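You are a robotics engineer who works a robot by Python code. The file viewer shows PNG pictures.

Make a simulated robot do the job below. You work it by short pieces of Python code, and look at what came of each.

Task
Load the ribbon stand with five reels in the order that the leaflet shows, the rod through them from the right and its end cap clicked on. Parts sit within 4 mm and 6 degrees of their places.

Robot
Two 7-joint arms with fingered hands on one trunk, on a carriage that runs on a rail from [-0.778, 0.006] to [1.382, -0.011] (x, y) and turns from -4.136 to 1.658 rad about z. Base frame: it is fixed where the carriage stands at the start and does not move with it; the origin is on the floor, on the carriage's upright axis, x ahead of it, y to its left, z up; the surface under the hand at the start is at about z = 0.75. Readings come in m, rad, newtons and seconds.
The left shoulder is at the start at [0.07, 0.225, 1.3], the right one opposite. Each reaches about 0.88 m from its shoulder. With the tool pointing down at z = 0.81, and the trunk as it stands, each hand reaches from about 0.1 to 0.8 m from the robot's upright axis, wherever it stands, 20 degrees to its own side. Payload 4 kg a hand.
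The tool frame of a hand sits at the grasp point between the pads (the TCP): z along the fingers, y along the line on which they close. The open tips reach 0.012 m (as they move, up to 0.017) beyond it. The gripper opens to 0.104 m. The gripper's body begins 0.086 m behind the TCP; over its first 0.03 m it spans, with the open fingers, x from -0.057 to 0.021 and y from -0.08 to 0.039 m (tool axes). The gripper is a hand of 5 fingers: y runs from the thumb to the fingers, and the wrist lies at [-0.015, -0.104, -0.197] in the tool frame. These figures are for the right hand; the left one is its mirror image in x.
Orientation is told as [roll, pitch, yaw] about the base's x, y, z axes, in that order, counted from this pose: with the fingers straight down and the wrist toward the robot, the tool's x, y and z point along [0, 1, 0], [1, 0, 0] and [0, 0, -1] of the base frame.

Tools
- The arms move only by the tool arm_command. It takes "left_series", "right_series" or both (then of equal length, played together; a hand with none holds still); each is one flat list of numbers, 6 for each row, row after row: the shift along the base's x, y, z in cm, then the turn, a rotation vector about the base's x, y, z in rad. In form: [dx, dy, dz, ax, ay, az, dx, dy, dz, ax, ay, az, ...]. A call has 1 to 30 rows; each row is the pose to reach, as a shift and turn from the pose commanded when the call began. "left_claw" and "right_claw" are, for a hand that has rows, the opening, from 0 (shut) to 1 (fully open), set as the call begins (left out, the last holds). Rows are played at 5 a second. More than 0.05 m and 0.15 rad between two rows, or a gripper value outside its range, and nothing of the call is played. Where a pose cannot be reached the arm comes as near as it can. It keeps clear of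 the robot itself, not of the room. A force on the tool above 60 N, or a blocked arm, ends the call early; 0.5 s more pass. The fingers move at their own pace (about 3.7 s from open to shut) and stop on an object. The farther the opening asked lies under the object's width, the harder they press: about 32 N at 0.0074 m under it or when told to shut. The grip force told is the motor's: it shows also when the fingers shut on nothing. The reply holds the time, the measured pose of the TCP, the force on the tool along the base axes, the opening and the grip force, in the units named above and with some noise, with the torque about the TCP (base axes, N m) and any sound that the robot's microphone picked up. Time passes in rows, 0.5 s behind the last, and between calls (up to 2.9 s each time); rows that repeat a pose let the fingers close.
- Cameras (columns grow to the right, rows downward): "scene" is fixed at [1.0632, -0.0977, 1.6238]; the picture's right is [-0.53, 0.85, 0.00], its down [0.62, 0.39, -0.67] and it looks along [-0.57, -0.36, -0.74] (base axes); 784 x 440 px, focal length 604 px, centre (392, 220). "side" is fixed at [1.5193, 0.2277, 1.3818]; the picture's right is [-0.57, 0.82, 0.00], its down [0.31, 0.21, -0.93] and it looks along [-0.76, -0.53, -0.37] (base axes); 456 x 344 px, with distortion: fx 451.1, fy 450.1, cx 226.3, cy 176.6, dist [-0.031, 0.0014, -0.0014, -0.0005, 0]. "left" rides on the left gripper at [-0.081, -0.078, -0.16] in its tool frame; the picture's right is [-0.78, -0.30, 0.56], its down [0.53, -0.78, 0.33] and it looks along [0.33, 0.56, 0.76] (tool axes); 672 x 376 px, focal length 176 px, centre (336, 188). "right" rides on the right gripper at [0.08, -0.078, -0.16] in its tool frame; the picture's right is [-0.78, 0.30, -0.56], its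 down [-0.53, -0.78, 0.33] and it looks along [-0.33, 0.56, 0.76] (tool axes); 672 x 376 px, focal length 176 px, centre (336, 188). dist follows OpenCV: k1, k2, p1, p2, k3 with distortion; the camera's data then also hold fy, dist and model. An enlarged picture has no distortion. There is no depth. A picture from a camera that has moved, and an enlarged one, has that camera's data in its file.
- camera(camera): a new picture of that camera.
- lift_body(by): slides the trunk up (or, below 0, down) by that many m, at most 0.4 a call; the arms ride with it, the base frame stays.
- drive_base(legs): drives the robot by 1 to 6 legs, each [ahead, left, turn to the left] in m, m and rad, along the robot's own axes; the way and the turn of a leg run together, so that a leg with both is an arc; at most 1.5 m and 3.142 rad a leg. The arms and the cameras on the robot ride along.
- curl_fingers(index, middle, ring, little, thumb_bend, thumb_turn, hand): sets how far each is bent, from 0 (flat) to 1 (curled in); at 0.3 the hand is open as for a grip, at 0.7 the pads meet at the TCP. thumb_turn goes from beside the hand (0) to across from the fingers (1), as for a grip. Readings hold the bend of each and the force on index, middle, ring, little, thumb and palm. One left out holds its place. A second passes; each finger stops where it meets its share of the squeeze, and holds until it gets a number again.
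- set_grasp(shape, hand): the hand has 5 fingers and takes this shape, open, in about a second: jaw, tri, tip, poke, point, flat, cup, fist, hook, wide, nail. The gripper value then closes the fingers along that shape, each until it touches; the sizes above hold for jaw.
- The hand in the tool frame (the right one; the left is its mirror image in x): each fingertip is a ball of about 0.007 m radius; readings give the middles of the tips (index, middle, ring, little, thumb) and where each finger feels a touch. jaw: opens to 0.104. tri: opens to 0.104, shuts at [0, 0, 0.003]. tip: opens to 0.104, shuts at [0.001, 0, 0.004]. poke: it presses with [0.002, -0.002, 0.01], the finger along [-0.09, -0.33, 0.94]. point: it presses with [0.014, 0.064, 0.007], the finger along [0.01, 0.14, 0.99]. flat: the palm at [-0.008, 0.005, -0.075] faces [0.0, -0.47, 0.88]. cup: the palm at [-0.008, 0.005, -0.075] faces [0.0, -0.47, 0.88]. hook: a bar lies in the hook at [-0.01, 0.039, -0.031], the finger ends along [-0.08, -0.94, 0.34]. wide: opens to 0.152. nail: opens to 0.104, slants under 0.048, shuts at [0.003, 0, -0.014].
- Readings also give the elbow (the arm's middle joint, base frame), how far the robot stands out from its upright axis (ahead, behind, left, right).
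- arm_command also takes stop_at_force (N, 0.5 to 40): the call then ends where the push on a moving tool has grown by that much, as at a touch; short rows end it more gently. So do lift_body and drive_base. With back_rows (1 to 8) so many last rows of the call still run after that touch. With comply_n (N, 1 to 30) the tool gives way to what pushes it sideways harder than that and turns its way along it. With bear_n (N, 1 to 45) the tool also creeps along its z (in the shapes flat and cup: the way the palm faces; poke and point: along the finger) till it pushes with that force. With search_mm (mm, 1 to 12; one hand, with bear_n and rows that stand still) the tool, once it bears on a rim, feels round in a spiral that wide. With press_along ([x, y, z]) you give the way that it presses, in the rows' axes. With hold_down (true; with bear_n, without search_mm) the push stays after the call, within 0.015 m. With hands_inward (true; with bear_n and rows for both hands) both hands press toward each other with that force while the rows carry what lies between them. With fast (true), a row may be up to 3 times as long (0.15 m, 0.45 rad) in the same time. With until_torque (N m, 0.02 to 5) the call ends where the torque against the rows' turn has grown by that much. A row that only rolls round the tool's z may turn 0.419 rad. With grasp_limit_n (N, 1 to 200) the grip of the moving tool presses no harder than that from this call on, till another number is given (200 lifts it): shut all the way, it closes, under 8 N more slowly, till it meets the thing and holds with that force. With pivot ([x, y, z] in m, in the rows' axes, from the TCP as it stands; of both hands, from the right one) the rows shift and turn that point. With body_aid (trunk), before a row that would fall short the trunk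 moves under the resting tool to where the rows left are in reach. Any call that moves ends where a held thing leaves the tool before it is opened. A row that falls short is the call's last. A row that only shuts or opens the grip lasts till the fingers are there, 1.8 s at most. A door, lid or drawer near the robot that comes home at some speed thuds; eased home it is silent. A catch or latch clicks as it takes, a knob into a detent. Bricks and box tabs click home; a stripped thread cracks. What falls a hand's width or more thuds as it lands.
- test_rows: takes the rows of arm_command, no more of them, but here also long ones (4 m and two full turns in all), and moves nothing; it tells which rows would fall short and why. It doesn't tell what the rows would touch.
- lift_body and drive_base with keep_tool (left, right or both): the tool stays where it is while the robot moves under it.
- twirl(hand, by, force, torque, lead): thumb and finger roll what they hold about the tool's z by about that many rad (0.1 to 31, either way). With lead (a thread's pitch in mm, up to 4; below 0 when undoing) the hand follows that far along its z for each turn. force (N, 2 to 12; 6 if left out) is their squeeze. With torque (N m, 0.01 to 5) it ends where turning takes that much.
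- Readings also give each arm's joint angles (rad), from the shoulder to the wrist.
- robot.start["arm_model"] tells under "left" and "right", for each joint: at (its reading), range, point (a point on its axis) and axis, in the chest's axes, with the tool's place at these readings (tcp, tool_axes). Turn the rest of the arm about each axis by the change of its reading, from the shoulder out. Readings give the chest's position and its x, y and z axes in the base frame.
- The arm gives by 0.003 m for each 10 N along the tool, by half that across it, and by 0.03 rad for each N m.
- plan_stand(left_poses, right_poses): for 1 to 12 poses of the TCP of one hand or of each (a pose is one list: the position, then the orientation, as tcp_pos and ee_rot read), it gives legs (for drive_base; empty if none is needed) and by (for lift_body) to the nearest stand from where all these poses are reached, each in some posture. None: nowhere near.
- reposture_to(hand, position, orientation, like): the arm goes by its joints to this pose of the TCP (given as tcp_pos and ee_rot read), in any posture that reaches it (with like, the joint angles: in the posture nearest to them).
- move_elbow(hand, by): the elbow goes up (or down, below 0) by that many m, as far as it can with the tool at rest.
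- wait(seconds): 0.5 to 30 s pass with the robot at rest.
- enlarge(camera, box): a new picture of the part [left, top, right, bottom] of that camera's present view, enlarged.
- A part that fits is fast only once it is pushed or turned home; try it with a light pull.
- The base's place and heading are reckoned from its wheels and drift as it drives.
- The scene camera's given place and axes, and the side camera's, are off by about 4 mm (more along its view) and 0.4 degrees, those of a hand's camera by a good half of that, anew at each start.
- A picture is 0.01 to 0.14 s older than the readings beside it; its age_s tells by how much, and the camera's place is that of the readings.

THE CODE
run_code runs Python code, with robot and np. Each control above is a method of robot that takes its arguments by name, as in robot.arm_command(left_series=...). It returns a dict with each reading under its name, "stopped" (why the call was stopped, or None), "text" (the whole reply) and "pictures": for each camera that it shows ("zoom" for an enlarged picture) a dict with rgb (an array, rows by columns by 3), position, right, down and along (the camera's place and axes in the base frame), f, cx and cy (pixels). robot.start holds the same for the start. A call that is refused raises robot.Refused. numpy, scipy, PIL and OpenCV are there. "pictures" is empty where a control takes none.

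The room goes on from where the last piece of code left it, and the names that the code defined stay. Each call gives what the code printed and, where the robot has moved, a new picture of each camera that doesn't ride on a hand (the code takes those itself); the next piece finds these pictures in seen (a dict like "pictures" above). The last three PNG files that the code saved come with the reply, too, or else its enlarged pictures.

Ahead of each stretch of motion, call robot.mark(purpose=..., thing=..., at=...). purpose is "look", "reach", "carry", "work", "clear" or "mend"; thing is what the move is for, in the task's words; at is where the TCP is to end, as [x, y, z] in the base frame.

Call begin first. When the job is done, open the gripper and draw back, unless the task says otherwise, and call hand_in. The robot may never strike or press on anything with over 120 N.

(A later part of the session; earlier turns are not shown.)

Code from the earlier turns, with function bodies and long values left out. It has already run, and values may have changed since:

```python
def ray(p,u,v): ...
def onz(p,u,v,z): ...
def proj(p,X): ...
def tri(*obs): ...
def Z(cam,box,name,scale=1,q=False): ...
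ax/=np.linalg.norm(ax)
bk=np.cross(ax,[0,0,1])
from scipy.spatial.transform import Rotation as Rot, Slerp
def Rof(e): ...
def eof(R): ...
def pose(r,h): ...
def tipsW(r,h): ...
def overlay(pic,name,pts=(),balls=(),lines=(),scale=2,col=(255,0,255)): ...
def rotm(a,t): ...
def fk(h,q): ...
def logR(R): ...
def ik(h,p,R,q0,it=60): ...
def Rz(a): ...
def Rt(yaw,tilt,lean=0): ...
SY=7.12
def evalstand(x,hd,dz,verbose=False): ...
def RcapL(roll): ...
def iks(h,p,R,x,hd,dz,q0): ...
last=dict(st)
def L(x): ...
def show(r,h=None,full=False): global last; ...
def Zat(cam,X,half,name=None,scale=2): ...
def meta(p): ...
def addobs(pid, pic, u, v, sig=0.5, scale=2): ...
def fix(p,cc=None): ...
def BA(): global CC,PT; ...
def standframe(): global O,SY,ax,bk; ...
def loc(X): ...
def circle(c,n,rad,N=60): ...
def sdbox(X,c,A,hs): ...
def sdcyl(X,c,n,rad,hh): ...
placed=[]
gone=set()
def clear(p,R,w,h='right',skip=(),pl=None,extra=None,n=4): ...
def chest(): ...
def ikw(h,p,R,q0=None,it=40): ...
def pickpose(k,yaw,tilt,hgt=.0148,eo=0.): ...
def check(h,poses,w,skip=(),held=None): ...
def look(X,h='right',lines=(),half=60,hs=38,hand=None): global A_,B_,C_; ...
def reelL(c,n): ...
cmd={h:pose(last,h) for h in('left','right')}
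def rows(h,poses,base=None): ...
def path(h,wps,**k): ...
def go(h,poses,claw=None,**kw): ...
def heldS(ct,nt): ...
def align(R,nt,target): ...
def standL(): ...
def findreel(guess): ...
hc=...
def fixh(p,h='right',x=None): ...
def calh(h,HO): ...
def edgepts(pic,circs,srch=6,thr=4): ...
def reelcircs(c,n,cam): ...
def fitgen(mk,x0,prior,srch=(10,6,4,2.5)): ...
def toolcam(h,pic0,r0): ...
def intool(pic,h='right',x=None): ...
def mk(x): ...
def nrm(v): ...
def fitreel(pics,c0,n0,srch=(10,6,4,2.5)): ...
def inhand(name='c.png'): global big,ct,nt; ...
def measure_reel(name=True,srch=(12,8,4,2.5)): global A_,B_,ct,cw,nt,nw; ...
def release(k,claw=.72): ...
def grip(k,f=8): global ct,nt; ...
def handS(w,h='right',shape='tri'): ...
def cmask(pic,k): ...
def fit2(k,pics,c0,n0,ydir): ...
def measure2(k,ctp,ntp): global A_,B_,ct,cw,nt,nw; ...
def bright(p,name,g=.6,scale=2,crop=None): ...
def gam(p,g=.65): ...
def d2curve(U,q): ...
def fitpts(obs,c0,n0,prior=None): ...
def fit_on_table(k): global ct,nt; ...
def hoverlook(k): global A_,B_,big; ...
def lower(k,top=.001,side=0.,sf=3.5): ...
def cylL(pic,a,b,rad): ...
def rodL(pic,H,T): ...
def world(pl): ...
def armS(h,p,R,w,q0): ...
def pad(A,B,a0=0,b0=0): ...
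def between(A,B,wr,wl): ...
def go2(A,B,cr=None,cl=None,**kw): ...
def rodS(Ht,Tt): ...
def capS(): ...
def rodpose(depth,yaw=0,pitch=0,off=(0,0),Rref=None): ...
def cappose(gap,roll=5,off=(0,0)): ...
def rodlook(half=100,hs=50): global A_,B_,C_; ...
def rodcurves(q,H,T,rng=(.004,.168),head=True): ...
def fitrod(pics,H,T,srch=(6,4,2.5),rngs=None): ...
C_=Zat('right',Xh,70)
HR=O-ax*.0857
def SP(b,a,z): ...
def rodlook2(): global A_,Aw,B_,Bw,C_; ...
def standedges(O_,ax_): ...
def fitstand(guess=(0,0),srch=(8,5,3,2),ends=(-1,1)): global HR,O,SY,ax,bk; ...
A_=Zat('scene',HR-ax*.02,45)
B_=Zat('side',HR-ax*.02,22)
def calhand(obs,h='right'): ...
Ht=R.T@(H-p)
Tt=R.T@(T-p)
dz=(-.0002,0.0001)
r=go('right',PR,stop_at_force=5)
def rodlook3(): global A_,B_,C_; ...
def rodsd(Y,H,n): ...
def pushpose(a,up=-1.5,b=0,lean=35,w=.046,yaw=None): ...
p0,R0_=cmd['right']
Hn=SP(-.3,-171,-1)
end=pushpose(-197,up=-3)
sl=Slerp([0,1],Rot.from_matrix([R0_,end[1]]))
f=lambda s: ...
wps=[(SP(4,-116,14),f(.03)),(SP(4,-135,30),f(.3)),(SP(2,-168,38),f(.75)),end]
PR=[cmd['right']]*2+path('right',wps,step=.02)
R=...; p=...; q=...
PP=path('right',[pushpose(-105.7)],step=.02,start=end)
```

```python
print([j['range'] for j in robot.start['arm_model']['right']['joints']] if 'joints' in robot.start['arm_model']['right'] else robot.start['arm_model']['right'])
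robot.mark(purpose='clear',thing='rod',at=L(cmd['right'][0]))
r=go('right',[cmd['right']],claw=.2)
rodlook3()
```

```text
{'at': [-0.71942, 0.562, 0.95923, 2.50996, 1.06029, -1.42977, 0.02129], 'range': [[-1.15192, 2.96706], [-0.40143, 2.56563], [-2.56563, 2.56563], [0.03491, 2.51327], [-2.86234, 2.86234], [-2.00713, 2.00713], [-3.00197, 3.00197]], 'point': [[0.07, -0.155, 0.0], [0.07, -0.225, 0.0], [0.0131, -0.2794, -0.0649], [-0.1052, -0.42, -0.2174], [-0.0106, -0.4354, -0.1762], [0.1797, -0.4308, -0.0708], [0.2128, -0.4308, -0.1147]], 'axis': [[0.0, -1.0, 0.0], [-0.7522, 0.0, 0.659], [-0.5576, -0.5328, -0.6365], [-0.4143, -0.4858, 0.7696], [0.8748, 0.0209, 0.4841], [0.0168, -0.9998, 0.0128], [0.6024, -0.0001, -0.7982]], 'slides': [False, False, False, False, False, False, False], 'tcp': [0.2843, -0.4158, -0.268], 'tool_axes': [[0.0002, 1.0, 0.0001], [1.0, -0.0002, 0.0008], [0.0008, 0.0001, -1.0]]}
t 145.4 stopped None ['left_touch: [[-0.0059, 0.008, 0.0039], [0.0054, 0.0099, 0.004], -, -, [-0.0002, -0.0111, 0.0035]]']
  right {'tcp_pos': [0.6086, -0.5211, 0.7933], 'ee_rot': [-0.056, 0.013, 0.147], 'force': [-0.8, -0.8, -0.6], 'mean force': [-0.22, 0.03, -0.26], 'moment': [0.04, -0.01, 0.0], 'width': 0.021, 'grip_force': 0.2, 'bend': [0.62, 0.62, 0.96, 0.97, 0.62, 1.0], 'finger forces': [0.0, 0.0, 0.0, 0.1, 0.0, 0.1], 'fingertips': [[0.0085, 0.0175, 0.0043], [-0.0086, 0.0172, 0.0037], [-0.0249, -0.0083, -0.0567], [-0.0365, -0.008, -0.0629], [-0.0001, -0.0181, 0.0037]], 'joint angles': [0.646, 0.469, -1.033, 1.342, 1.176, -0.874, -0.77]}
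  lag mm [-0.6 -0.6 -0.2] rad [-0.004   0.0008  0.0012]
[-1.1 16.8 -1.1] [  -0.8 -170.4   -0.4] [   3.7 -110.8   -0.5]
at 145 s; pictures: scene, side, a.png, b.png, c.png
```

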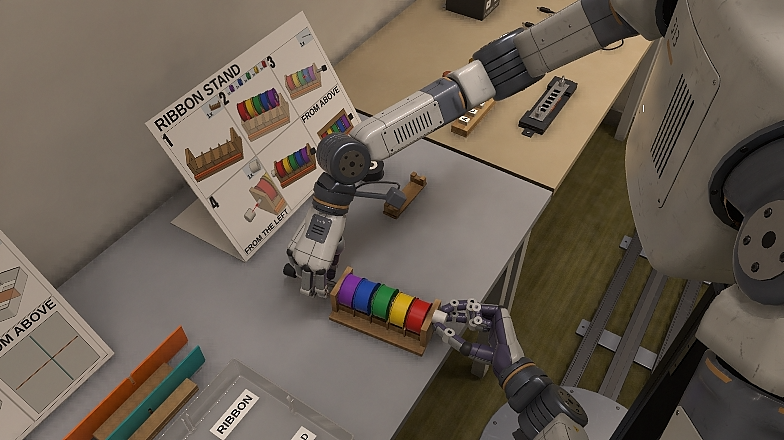

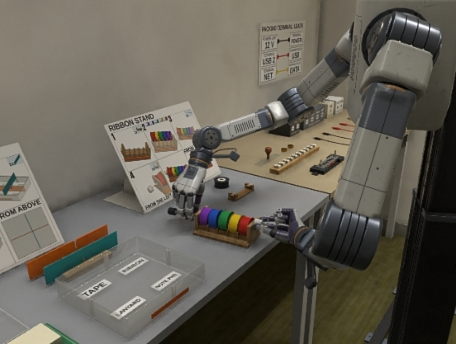

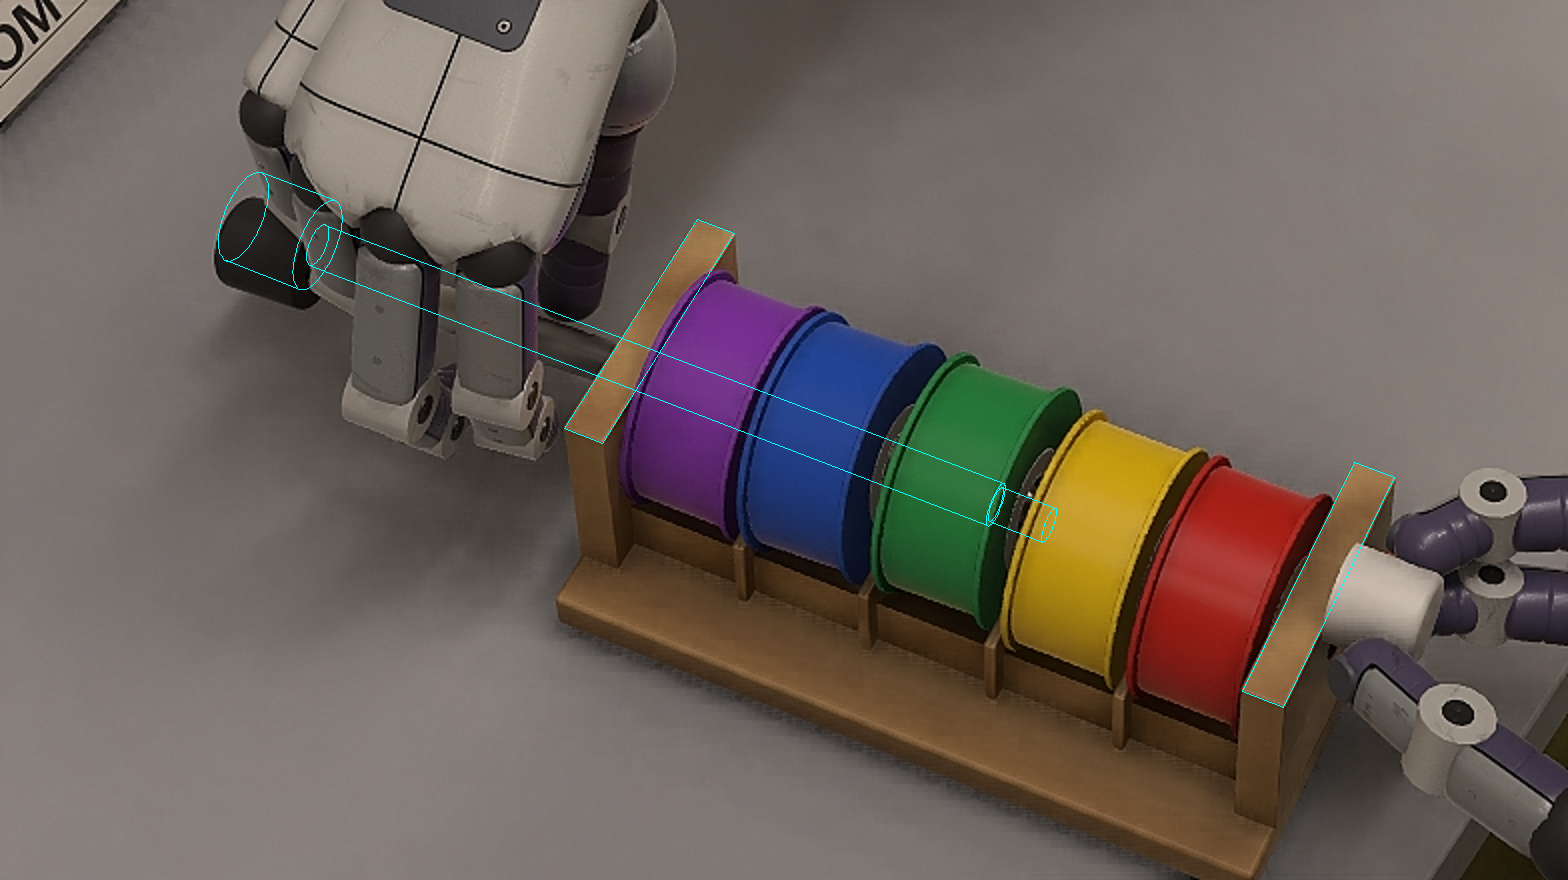

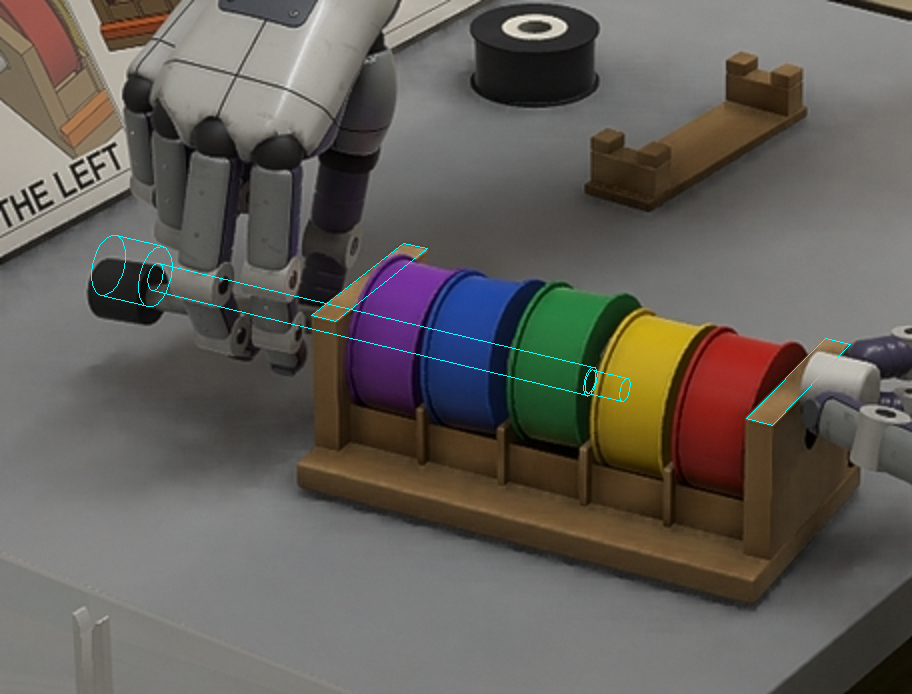

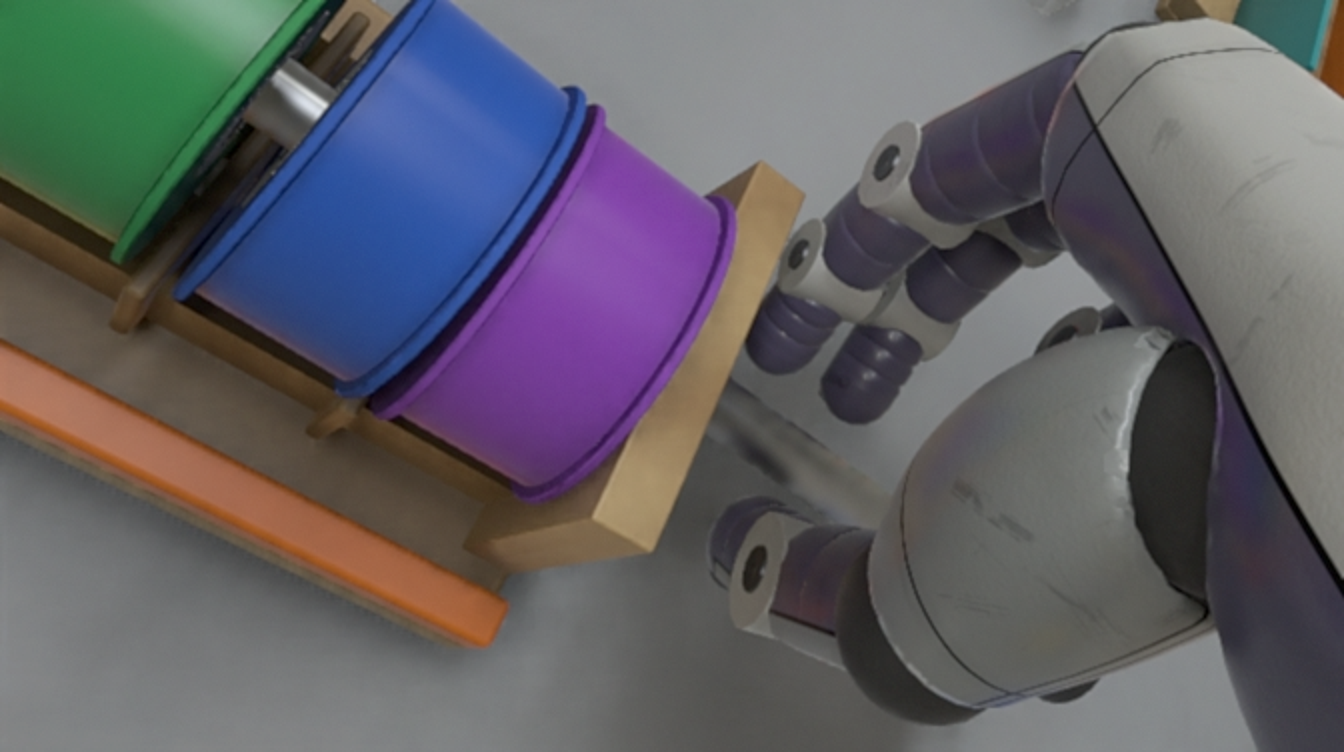

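```python
Hc=SP(1.2,-181,-7.7);n=nrm(SP(0,-85.7,-1)-Hc);H=Hc+n*.01;T=H+n*.188;print(loc(T))
A_=Zat('scene',SP(0,-140,0),55);B_=Zat('side',SP(0,-140,0),30)
overlay(fix(A_),'a.png',lines=rodL(fix(A_),H,T)+standL()[:2]);overlay(fix(B_),'b.png',lines=rodL(fix(B_),H,T)+standL()[:2])
print({k:loc(v) if np.size(v)==3 else v for k,v in placed.items()} if isinstance(placed,dict) else placed)
```

```text
[-1.3 16.5  6.2]
['red', 'yellow', 'green', 'blue', 'purple']
at 145 s; pictures: a.png, b.png
```

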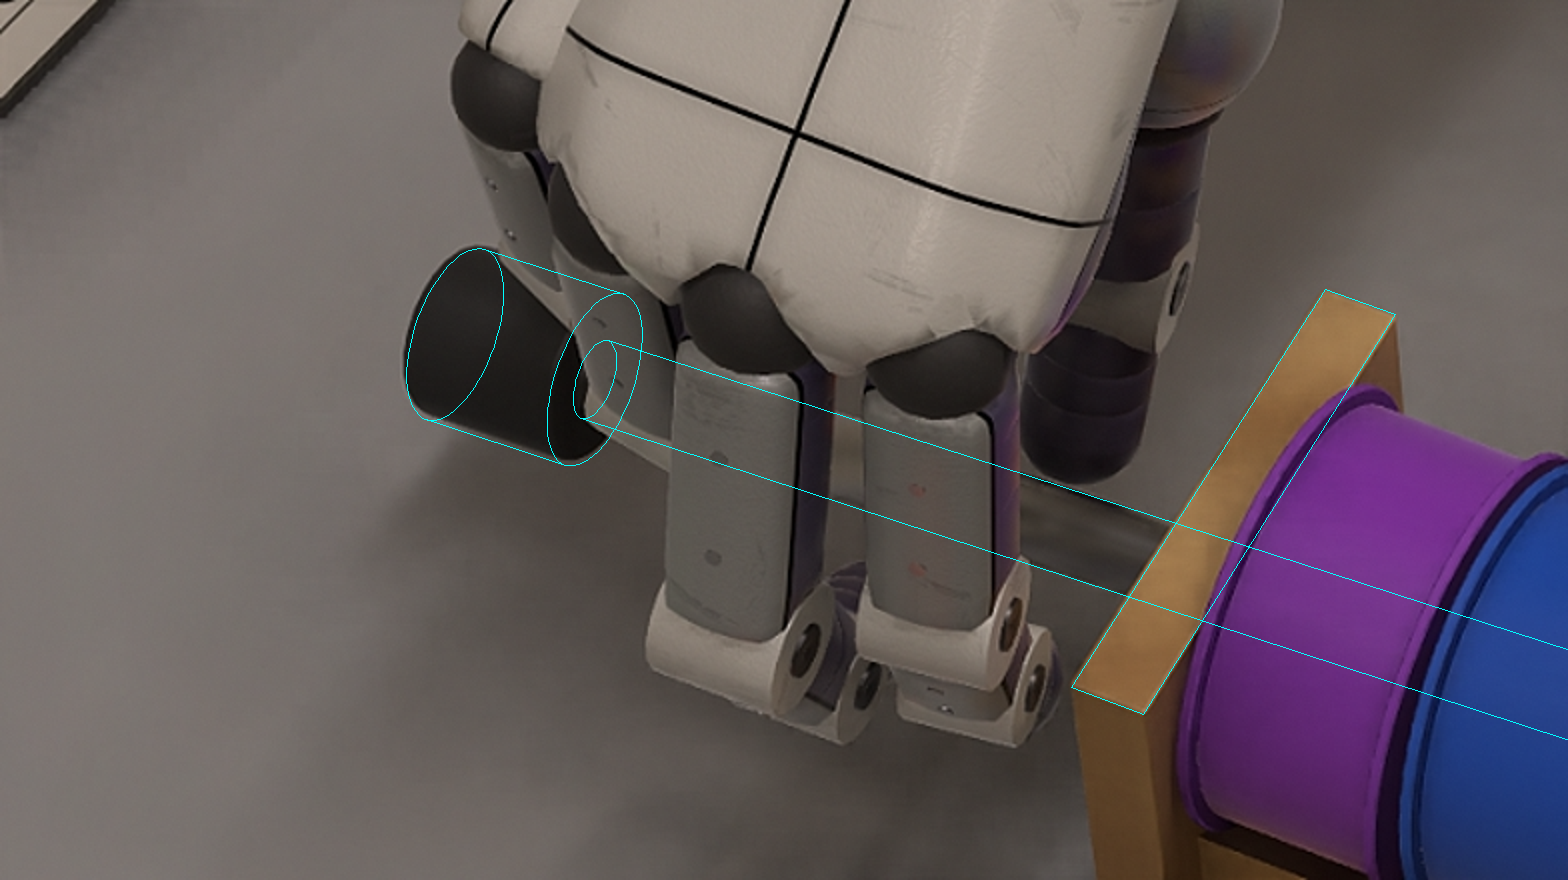

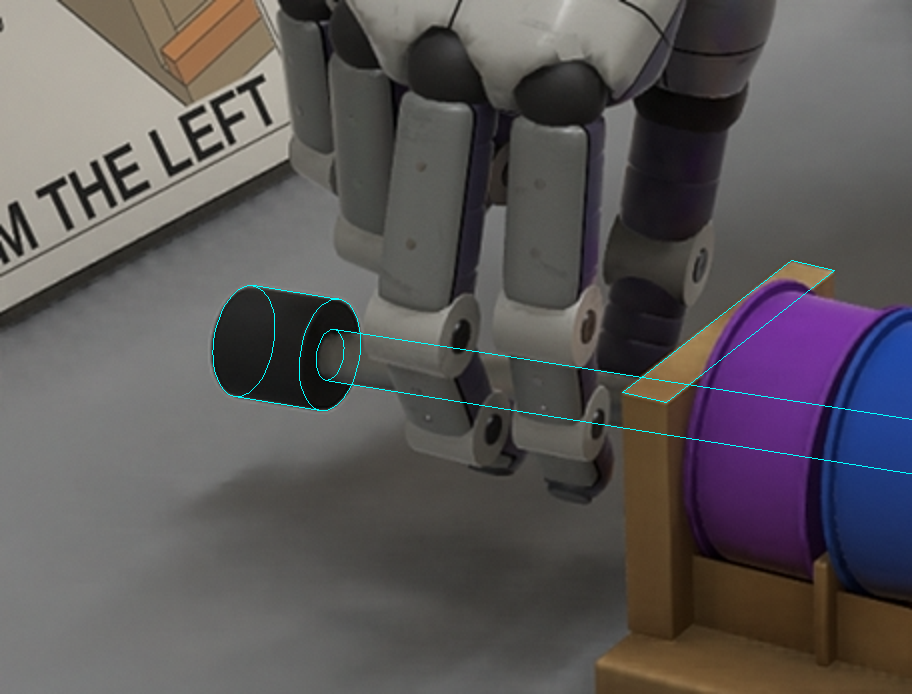

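```python
Rg=Rt(SY+.7,-22);pg=Hc-n*.001-Rg@np.array([0,-.002,.0035])
PR=path('right',[(pg,Rg)],step=.016,astep=.09)
q=last['right_joint angles']
for i,(p,R) in enumerate(PR):
    w=min(.025,.019+.014*(i+1)*.2);X=handS(w);Y=p+X[:,:3]@R.T
    q,e,mg,fo=ikw('right',p,R,q,12)
    print(i,loc(p),round(1000*(rodsd(Y,H,n)-X[:,3]).min(),1),clear(p,R,w,extra=fo,n=3),np.round(q,2))
check('right',PR,.025)
```

```text
0 [   4.3 -116.6   -0.6] 6.6 [(11.0, 'wallR', 1), (23.4, 'purple', 2), (28.3, 'base', 2)] [ 0.66  0.45 -1.02  1.29  1.23 -0.9  -0.81]
1 [   4.1 -128.3   -1.3] 9.7 [(23.5, 'wallR', 1), (29.3, 'table', 5), (35.8, 'purple', 2)] [ 0.7   0.41 -1.    1.17  1.33 -0.96 -0.89]
2 [   3.9 -142.    -2.1] 10.5 [(27.8, 'table', 5), (38.2, 'wallR', 1), (47.1, 'base', 2)] [ 0.75  0.35 -0.97  1.    1.43 -1.04 -0.98]
3 [   3.7 -155.8   -2.9] 9.3 [(26.4, 'table', 5), (52.8, 'wallR', 2), (59.1, 'base', 2)] [ 0.81  0.27 -0.94  0.79  1.5  -1.12 -1.09]
4 [   3.5 -169.5   -3.7] 5.5 [(25.0, 'table', 5), (66.5, 'wallR', 2), (68.1, 'leaflet', 17)] [ 0.91  0.15 -0.91  0.47  1.56 -1.21 -1.24]
5 [   3.3 -179.2   -4.3] 5.6 [(24.1, 'table', 5), (48.0, 'leaflet', 17), (76.0, 'wallR', 2)] [ 1.04 -0.   -0.86  0.04  1.6  -1.27 -1.44]
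6 [   3.2 -183.3   -4.5] 5.7 [(23.7, 'table', 5), (39.3, 'leaflet', 17), (80.2, 'wallR', 2)] [ 1.04 -0.   -0.86  0.04  1.59 -1.29 -1.43]
7 rows; nearest [((11.5, 'wallR', 1), 0), ((23.6, 'wallR', 1), 1), ((23.7, 'table', 5), 6), ((24.1, 'table', 5), 5)] q [ 1.04 -0.   -0.86  0.04  1.59 -1.29 -1.43]
right hand would fall short: row 6, 7 (row 6: the arm is stretched; short by 0.006 m and 0.035 rad; the last pose is in reach with the trunk moved by -0.05 m; with body_aid the robot looks for a place from which the rows are in reach)
at 145 s; pictures: scene, side
```

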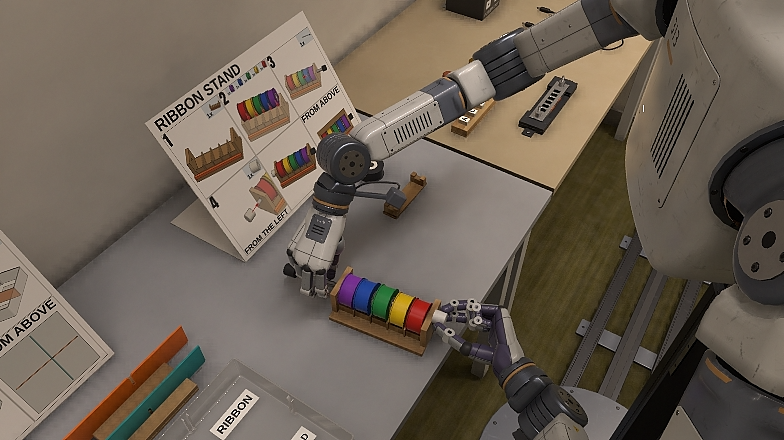

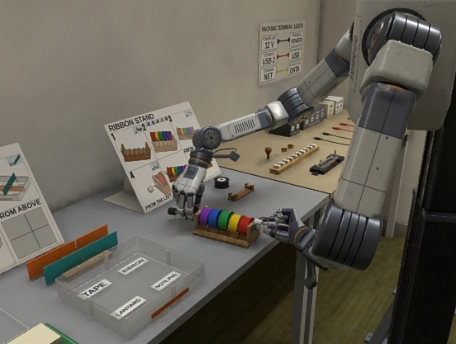

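```python
Rg=Rt(SY+.7,-12);pg=Hc-n*.0007-Rg@np.array([0,-.002,.003])
PR=path('right',[(pg,Rg)],step=.016,astep=.09)
ok,c=check('right',PR,.025)
if ok:
    robot.mark(purpose='reach',thing='rod',at=L(pg))
    r=go('right',PR,claw=.31)
    p,R=pose(last,'right');print('head in tool',np.round(R.T@(Hc-p)*1000,1))
    A_=Zat('scene',SP(0,-160,0),55);B_=Zat('side',SP(0,-160,0),30);C_=hc('right')
    tb=[(x,.007) for x in tipsW(last,'right')[[0,1,4]]]
    overlay(fix(A_),'a.png',lines=rodL(fix(A_),H,T),balls=tb);overlay(fix(B_),'b.png',lines=rodL(fix(B_),H,T),balls=tb);bright(C_,'c.png',.7)
```

```text
7 rows; nearest [((11.2, 'wallR', 1), 0), ((22.8, 'wallR', 1), 1), ((24.7, 'table', 5), 6), ((25.1, 'table', 5), 5)] q [ 0.88  0.19 -0.9   0.57  1.51 -1.14 -1.23]
every row is in reach
t 147.3 stopped None ['left_touch: [[-0.0058, 0.0082, 0.0038], [0.0063, 0.01, 0.0043], -, -, [0.0003, -0.0111, 0.004]]']
  right {'tcp_pos': [0.6165, -0.5922, 0.7874], 'ee_rot': [0.205, 0.002, 0.15], 'force': [-0.1, -1.0, -0.7], 'moment': [0.01, -0.01, 0.01], 'width': 0.0323, 'grip_force': 0.0, 'bend': [0.57, 0.57, 0.95, 0.96, 0.58, 1.0], 'finger forces': [0.0, 0.1, 0.1, 0.1, 0.0, 0.0], 'fingertips': [[0.0093, 0.0227, 0.0041], [-0.0079, 0.0236, 0.0042], [-0.0249, -0.007, -0.0562], [-0.0363, -0.0075, -0.0616], [-0.0004, -0.0239, 0.0027]], 'joint angles': [0.885, 0.185, -0.911, 0.548, 1.529, -1.138, -1.241]}
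  lag mm [-1.3 -0.2 -1.6] rad [-0.0047  0.0013  0.0022]
head in tool [ 1.1 -0.7  1.6]
at 147 s; pictures: scene, side, a.png, b.png, c.png
```

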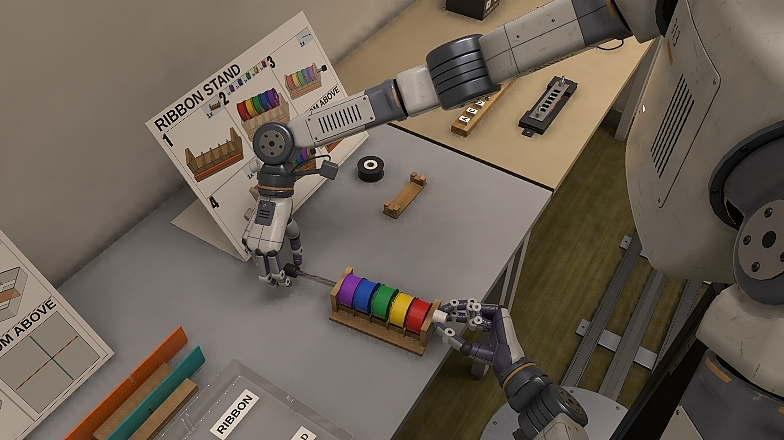

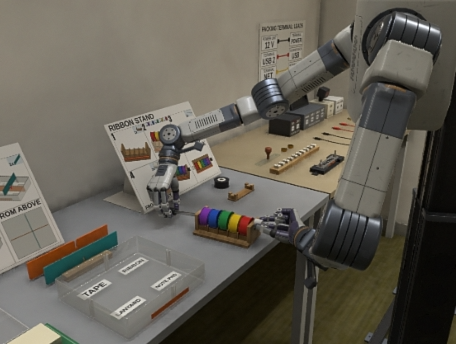

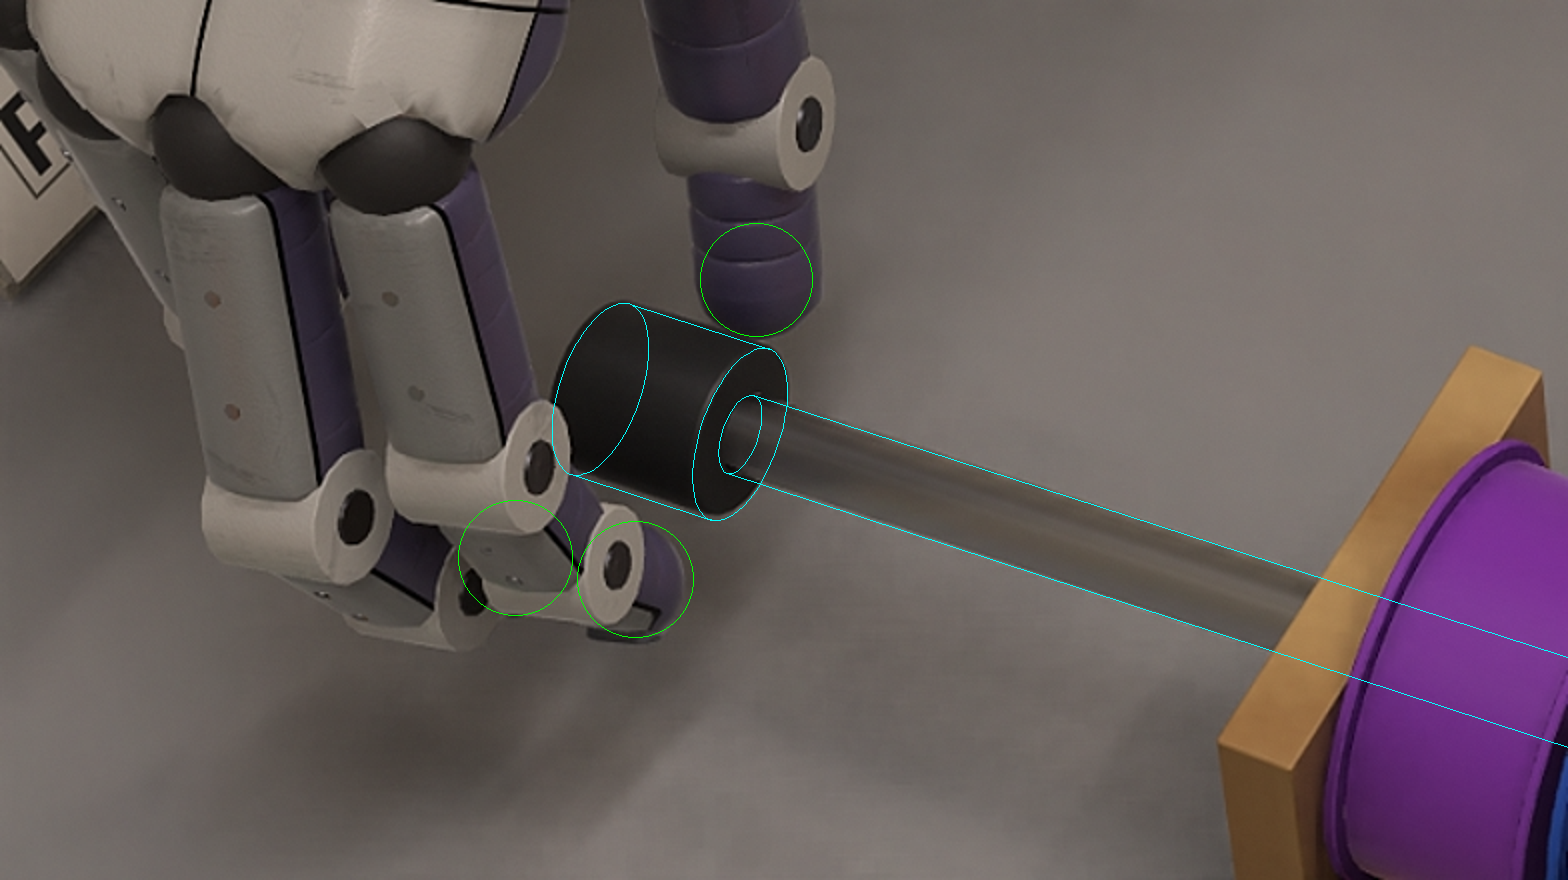

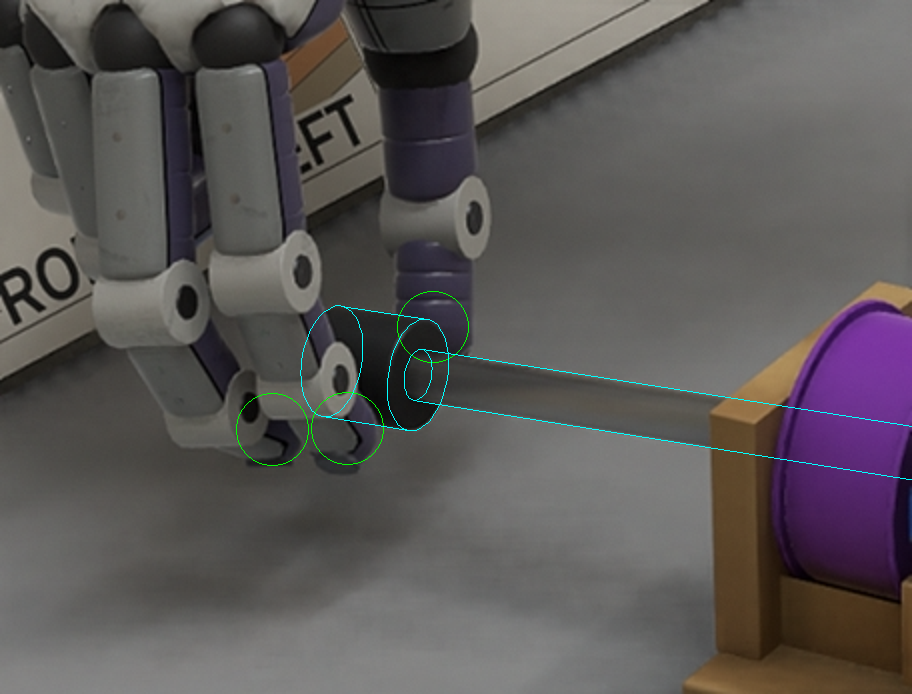

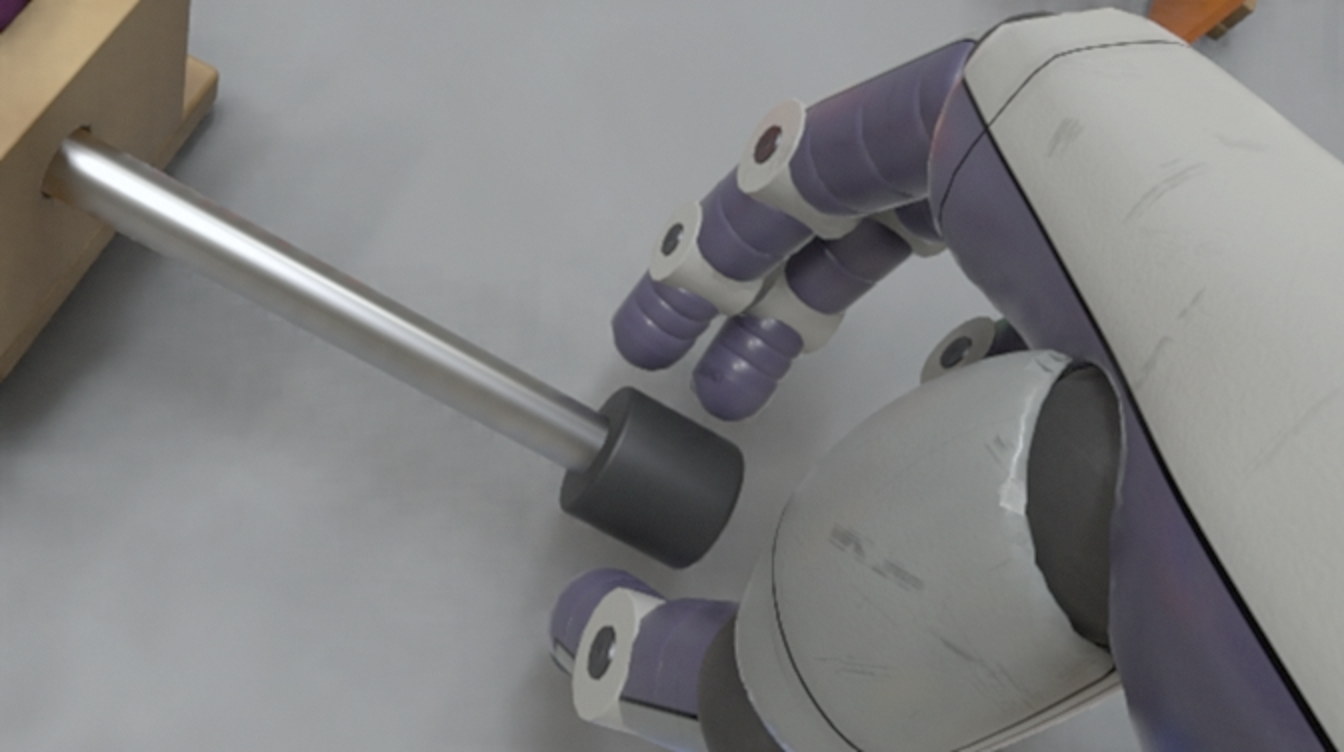

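```python
r=go('right',[cmd['right']],claw=0,grasp_limit_n=14)
p,R=pose(last,'right');Ht=R.T@(H-p);Tt=R.T@(T-p)
rodlook3()
```

```text
t 148.9 stopped None ['left_touch: [[-0.0054, 0.0083, 0.0043], [0.0061, 0.0103, 0.0039], -, -, [-0.0005, -0.0112, 0.0037]]', 'right_touch: [[0.0089, 0.0098, 0.0037], [-0.0081, 0.0101, 0.003], -, -, [0.0, -0.0109, 0.0009]]']
  right {'tcp_pos': [0.6168, -0.5923, 0.7873], 'ee_rot': [0.205, 0.002, 0.15], 'force': [1.2, 0.1, -0.2], 'mean force': [-0.03, 0.11, -0.31], 'moment': [-0.04, -0.03, 0.0], 'width': 0.0164, 'grip_force': 13.6, 'bend': [0.63, 0.64, 0.99, 1.0, 0.63, 1.0], 'finger forces': [7.1, 6.1, 0.0, 0.1, 12.6, 0.0], 'fingertips': [[0.0092, 0.0151, 0.0041], [-0.0085, 0.0149, 0.0038], [-0.0244, -0.007, -0.0614], [-0.0363, -0.0088, -0.0658], [-0.0006, -0.0153, 0.0032]], 'touch': [[0.0089, 0.0098, 0.0037], [-0.0081, 0.0101, 0.003], None, None, [0.0, -0.0109, 0.0009]], 'joint angles': [0.885, 0.183, -0.911, 0.548, 1.529, -1.138, -1.243]}
  lag mm [-1.  -0.3 -1.7] rad [-0.0047  0.0013  0.0022]
[-1.3 16.5  6.2] [   1.1 -171.    -7. ] [   2.2 -182.5   -6.5]
at 149 s; pictures: scene, side, a.png, b.png, c.png
```

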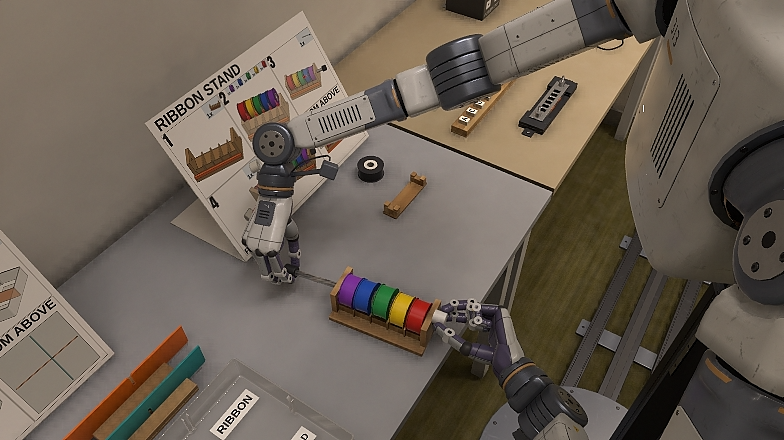

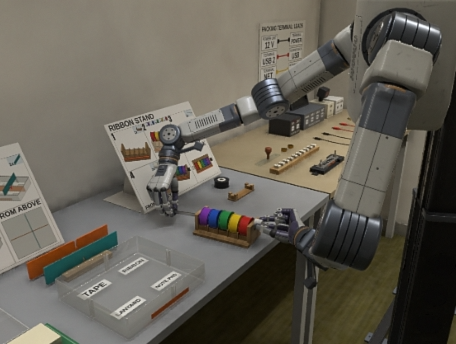

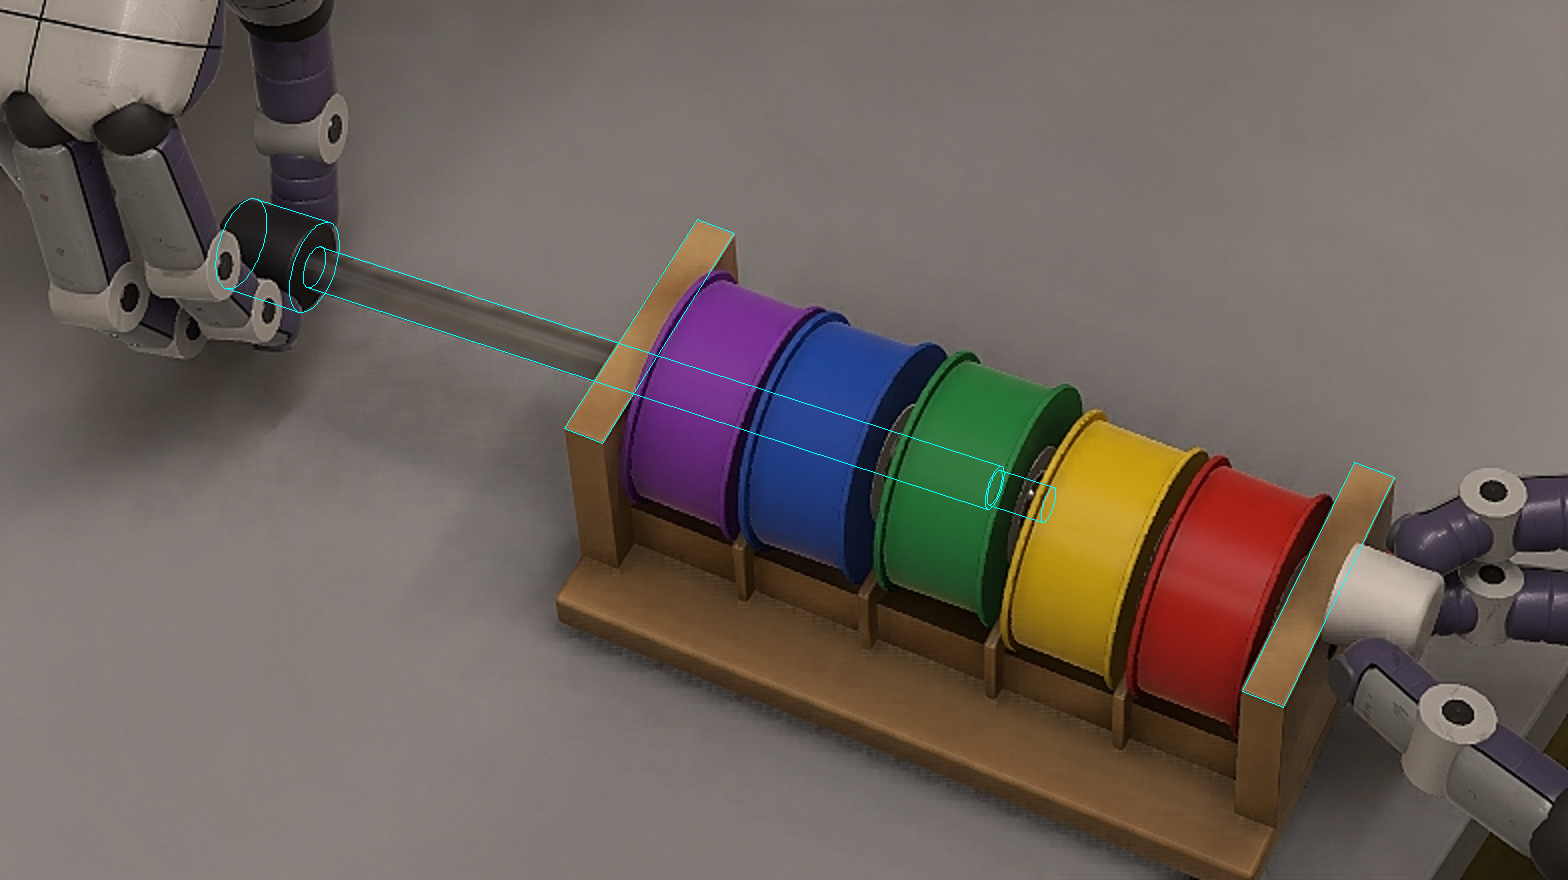

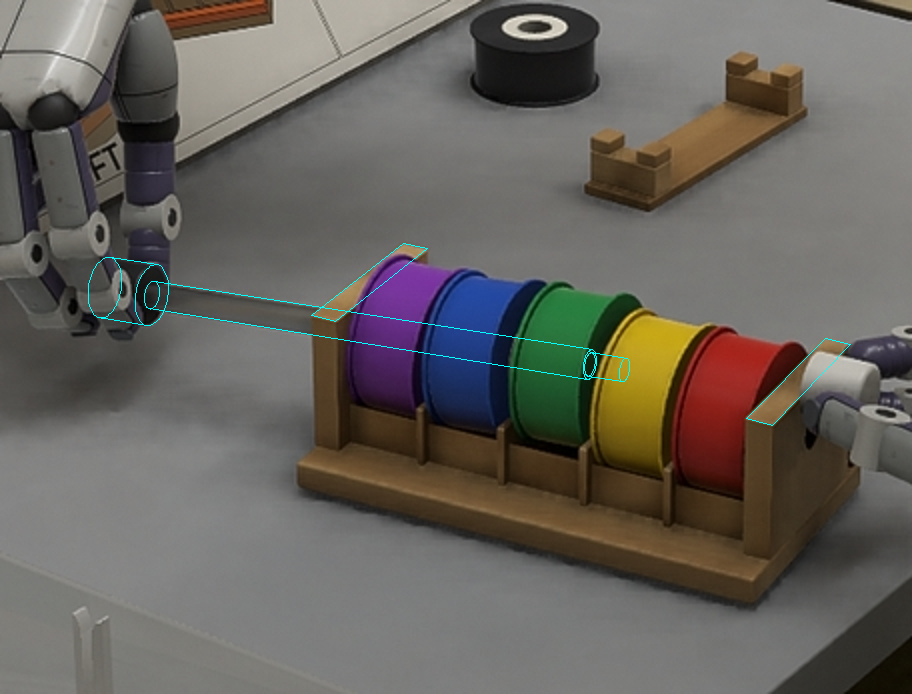

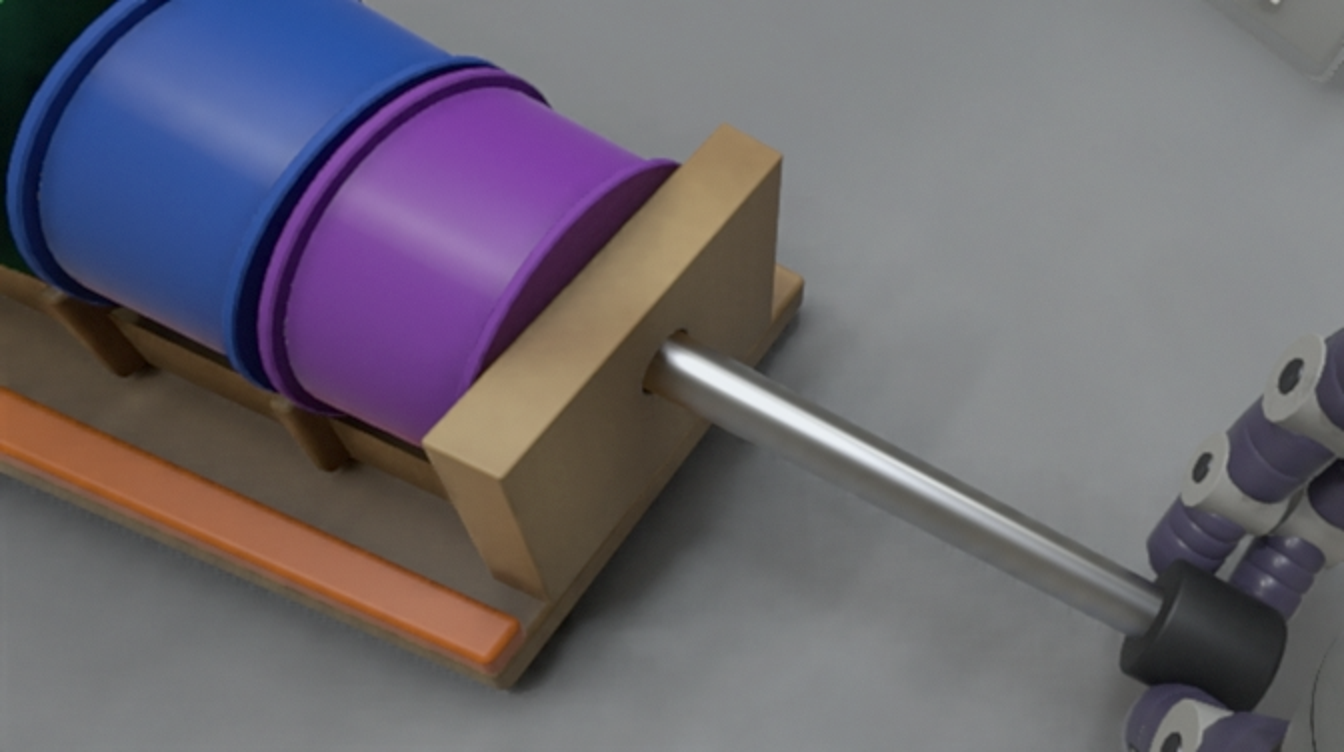

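```python
p,R=pose(last,'right')
PR=path('right',[rodpose(.1035,0,0,(.0005,.0005),Rref=R),rodpose(.13,0,0,(.0005,0),Rref=R),rodpose(.172,0,0,(.0005,-.0003),Rref=R)],step=.005,astep=.02)
for a in PR[:7]: print(loc(a[0]+a[1]@Tt),loc(a[0]+a[1]@Ht))
ok,c=check('right',PR,.017)
robot.mark(purpose='work',thing='rod',at=L(PR[-1][0]))
r=go('right',PR,stop_at_force=5)
print(r['left_force'])
rodlook3()
```

```text
[ 0.2 16.8  8.1] [   1.9 -170.8   -4.3]
[ 0.3 17.   6.9] [   1.6 -170.7   -2.5]
[ 0.4 17.3  5.2] [   1.2 -170.6   -0.7]
[ 0.5 17.6  2.7] [   0.8 -170.4    0.4]
[ 0.2 19.4  0.5] [   0.2 -168.6    0.5]
[ 0.1 24.2  0.4] [   0.1 -163.8    0.4]
[ 0.2 29.   0.3] [   0.2 -159.     0.3]
20 rows; nearest [((9.3, 'wallR', 1), 19), ((10.7, 'wallR', 1), 18), ((14.1, 'wallR', 1), 17), ((18.8, 'wallR', 1), 16)] q [ 0.67  0.4  -0.94  1.17  1.35 -1.03 -0.88]
every row is in reach
t 153.2 stopped None ['left_touch: [[-0.0063, 0.0081, 0.0052], [0.0075, 0.0084, 0.0053], -, -, [0.0, -0.0108, 0.0035]]', 'right_touch: [[0.0092, 0.0096, 0.0043], [-0.0094, 0.0096, 0.0033], -, -, [-0.0001, -0.0112, 0.0022]]']
  right {'tcp_pos': [0.6069, -0.5251, 0.7948], 'ee_rot': [0.138, 0.006, 0.143], 'force': [0.8, -0.7, 0.4], 'moment': [0.0, -0.03, 0.03], 'width': 0.0166, 'grip_force': 14.1, 'bend': [0.64, 0.64, 1.0, 1.0, 0.63, 1.0], 'finger forces': [6.6, 6.5, 0.0, 0.0, 12.9, 0.1], 'fingertips': [[0.0092, 0.0151, 0.0041], [-0.0085, 0.0149, 0.0038], [-0.0245, -0.0055, -0.065], [-0.0371, -0.006, -0.0712], [-0.0006, -0.0153, 0.0032]], 'touch': [[0.0092, 0.0096, 0.0043], [-0.0094, 0.0096, 0.0033], None, None, [-0.0001, -0.0112, 0.0022]], 'joint angles': [0.7, 0.414, -0.998, 1.164, 1.393, -1.007, -0.874]}
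  lag mm [ 0.2 -1.4 -0. ] rad [0.0027 0.0038 0.0057]
[-1.4, 2.3, -0.1]
[-0.7 84.8  0.3] [   0.4 -103.2   -0.3] [   1.5 -114.6    1. ]
at 153 s; pictures: scene, side, a.png, b.png, c.png
```

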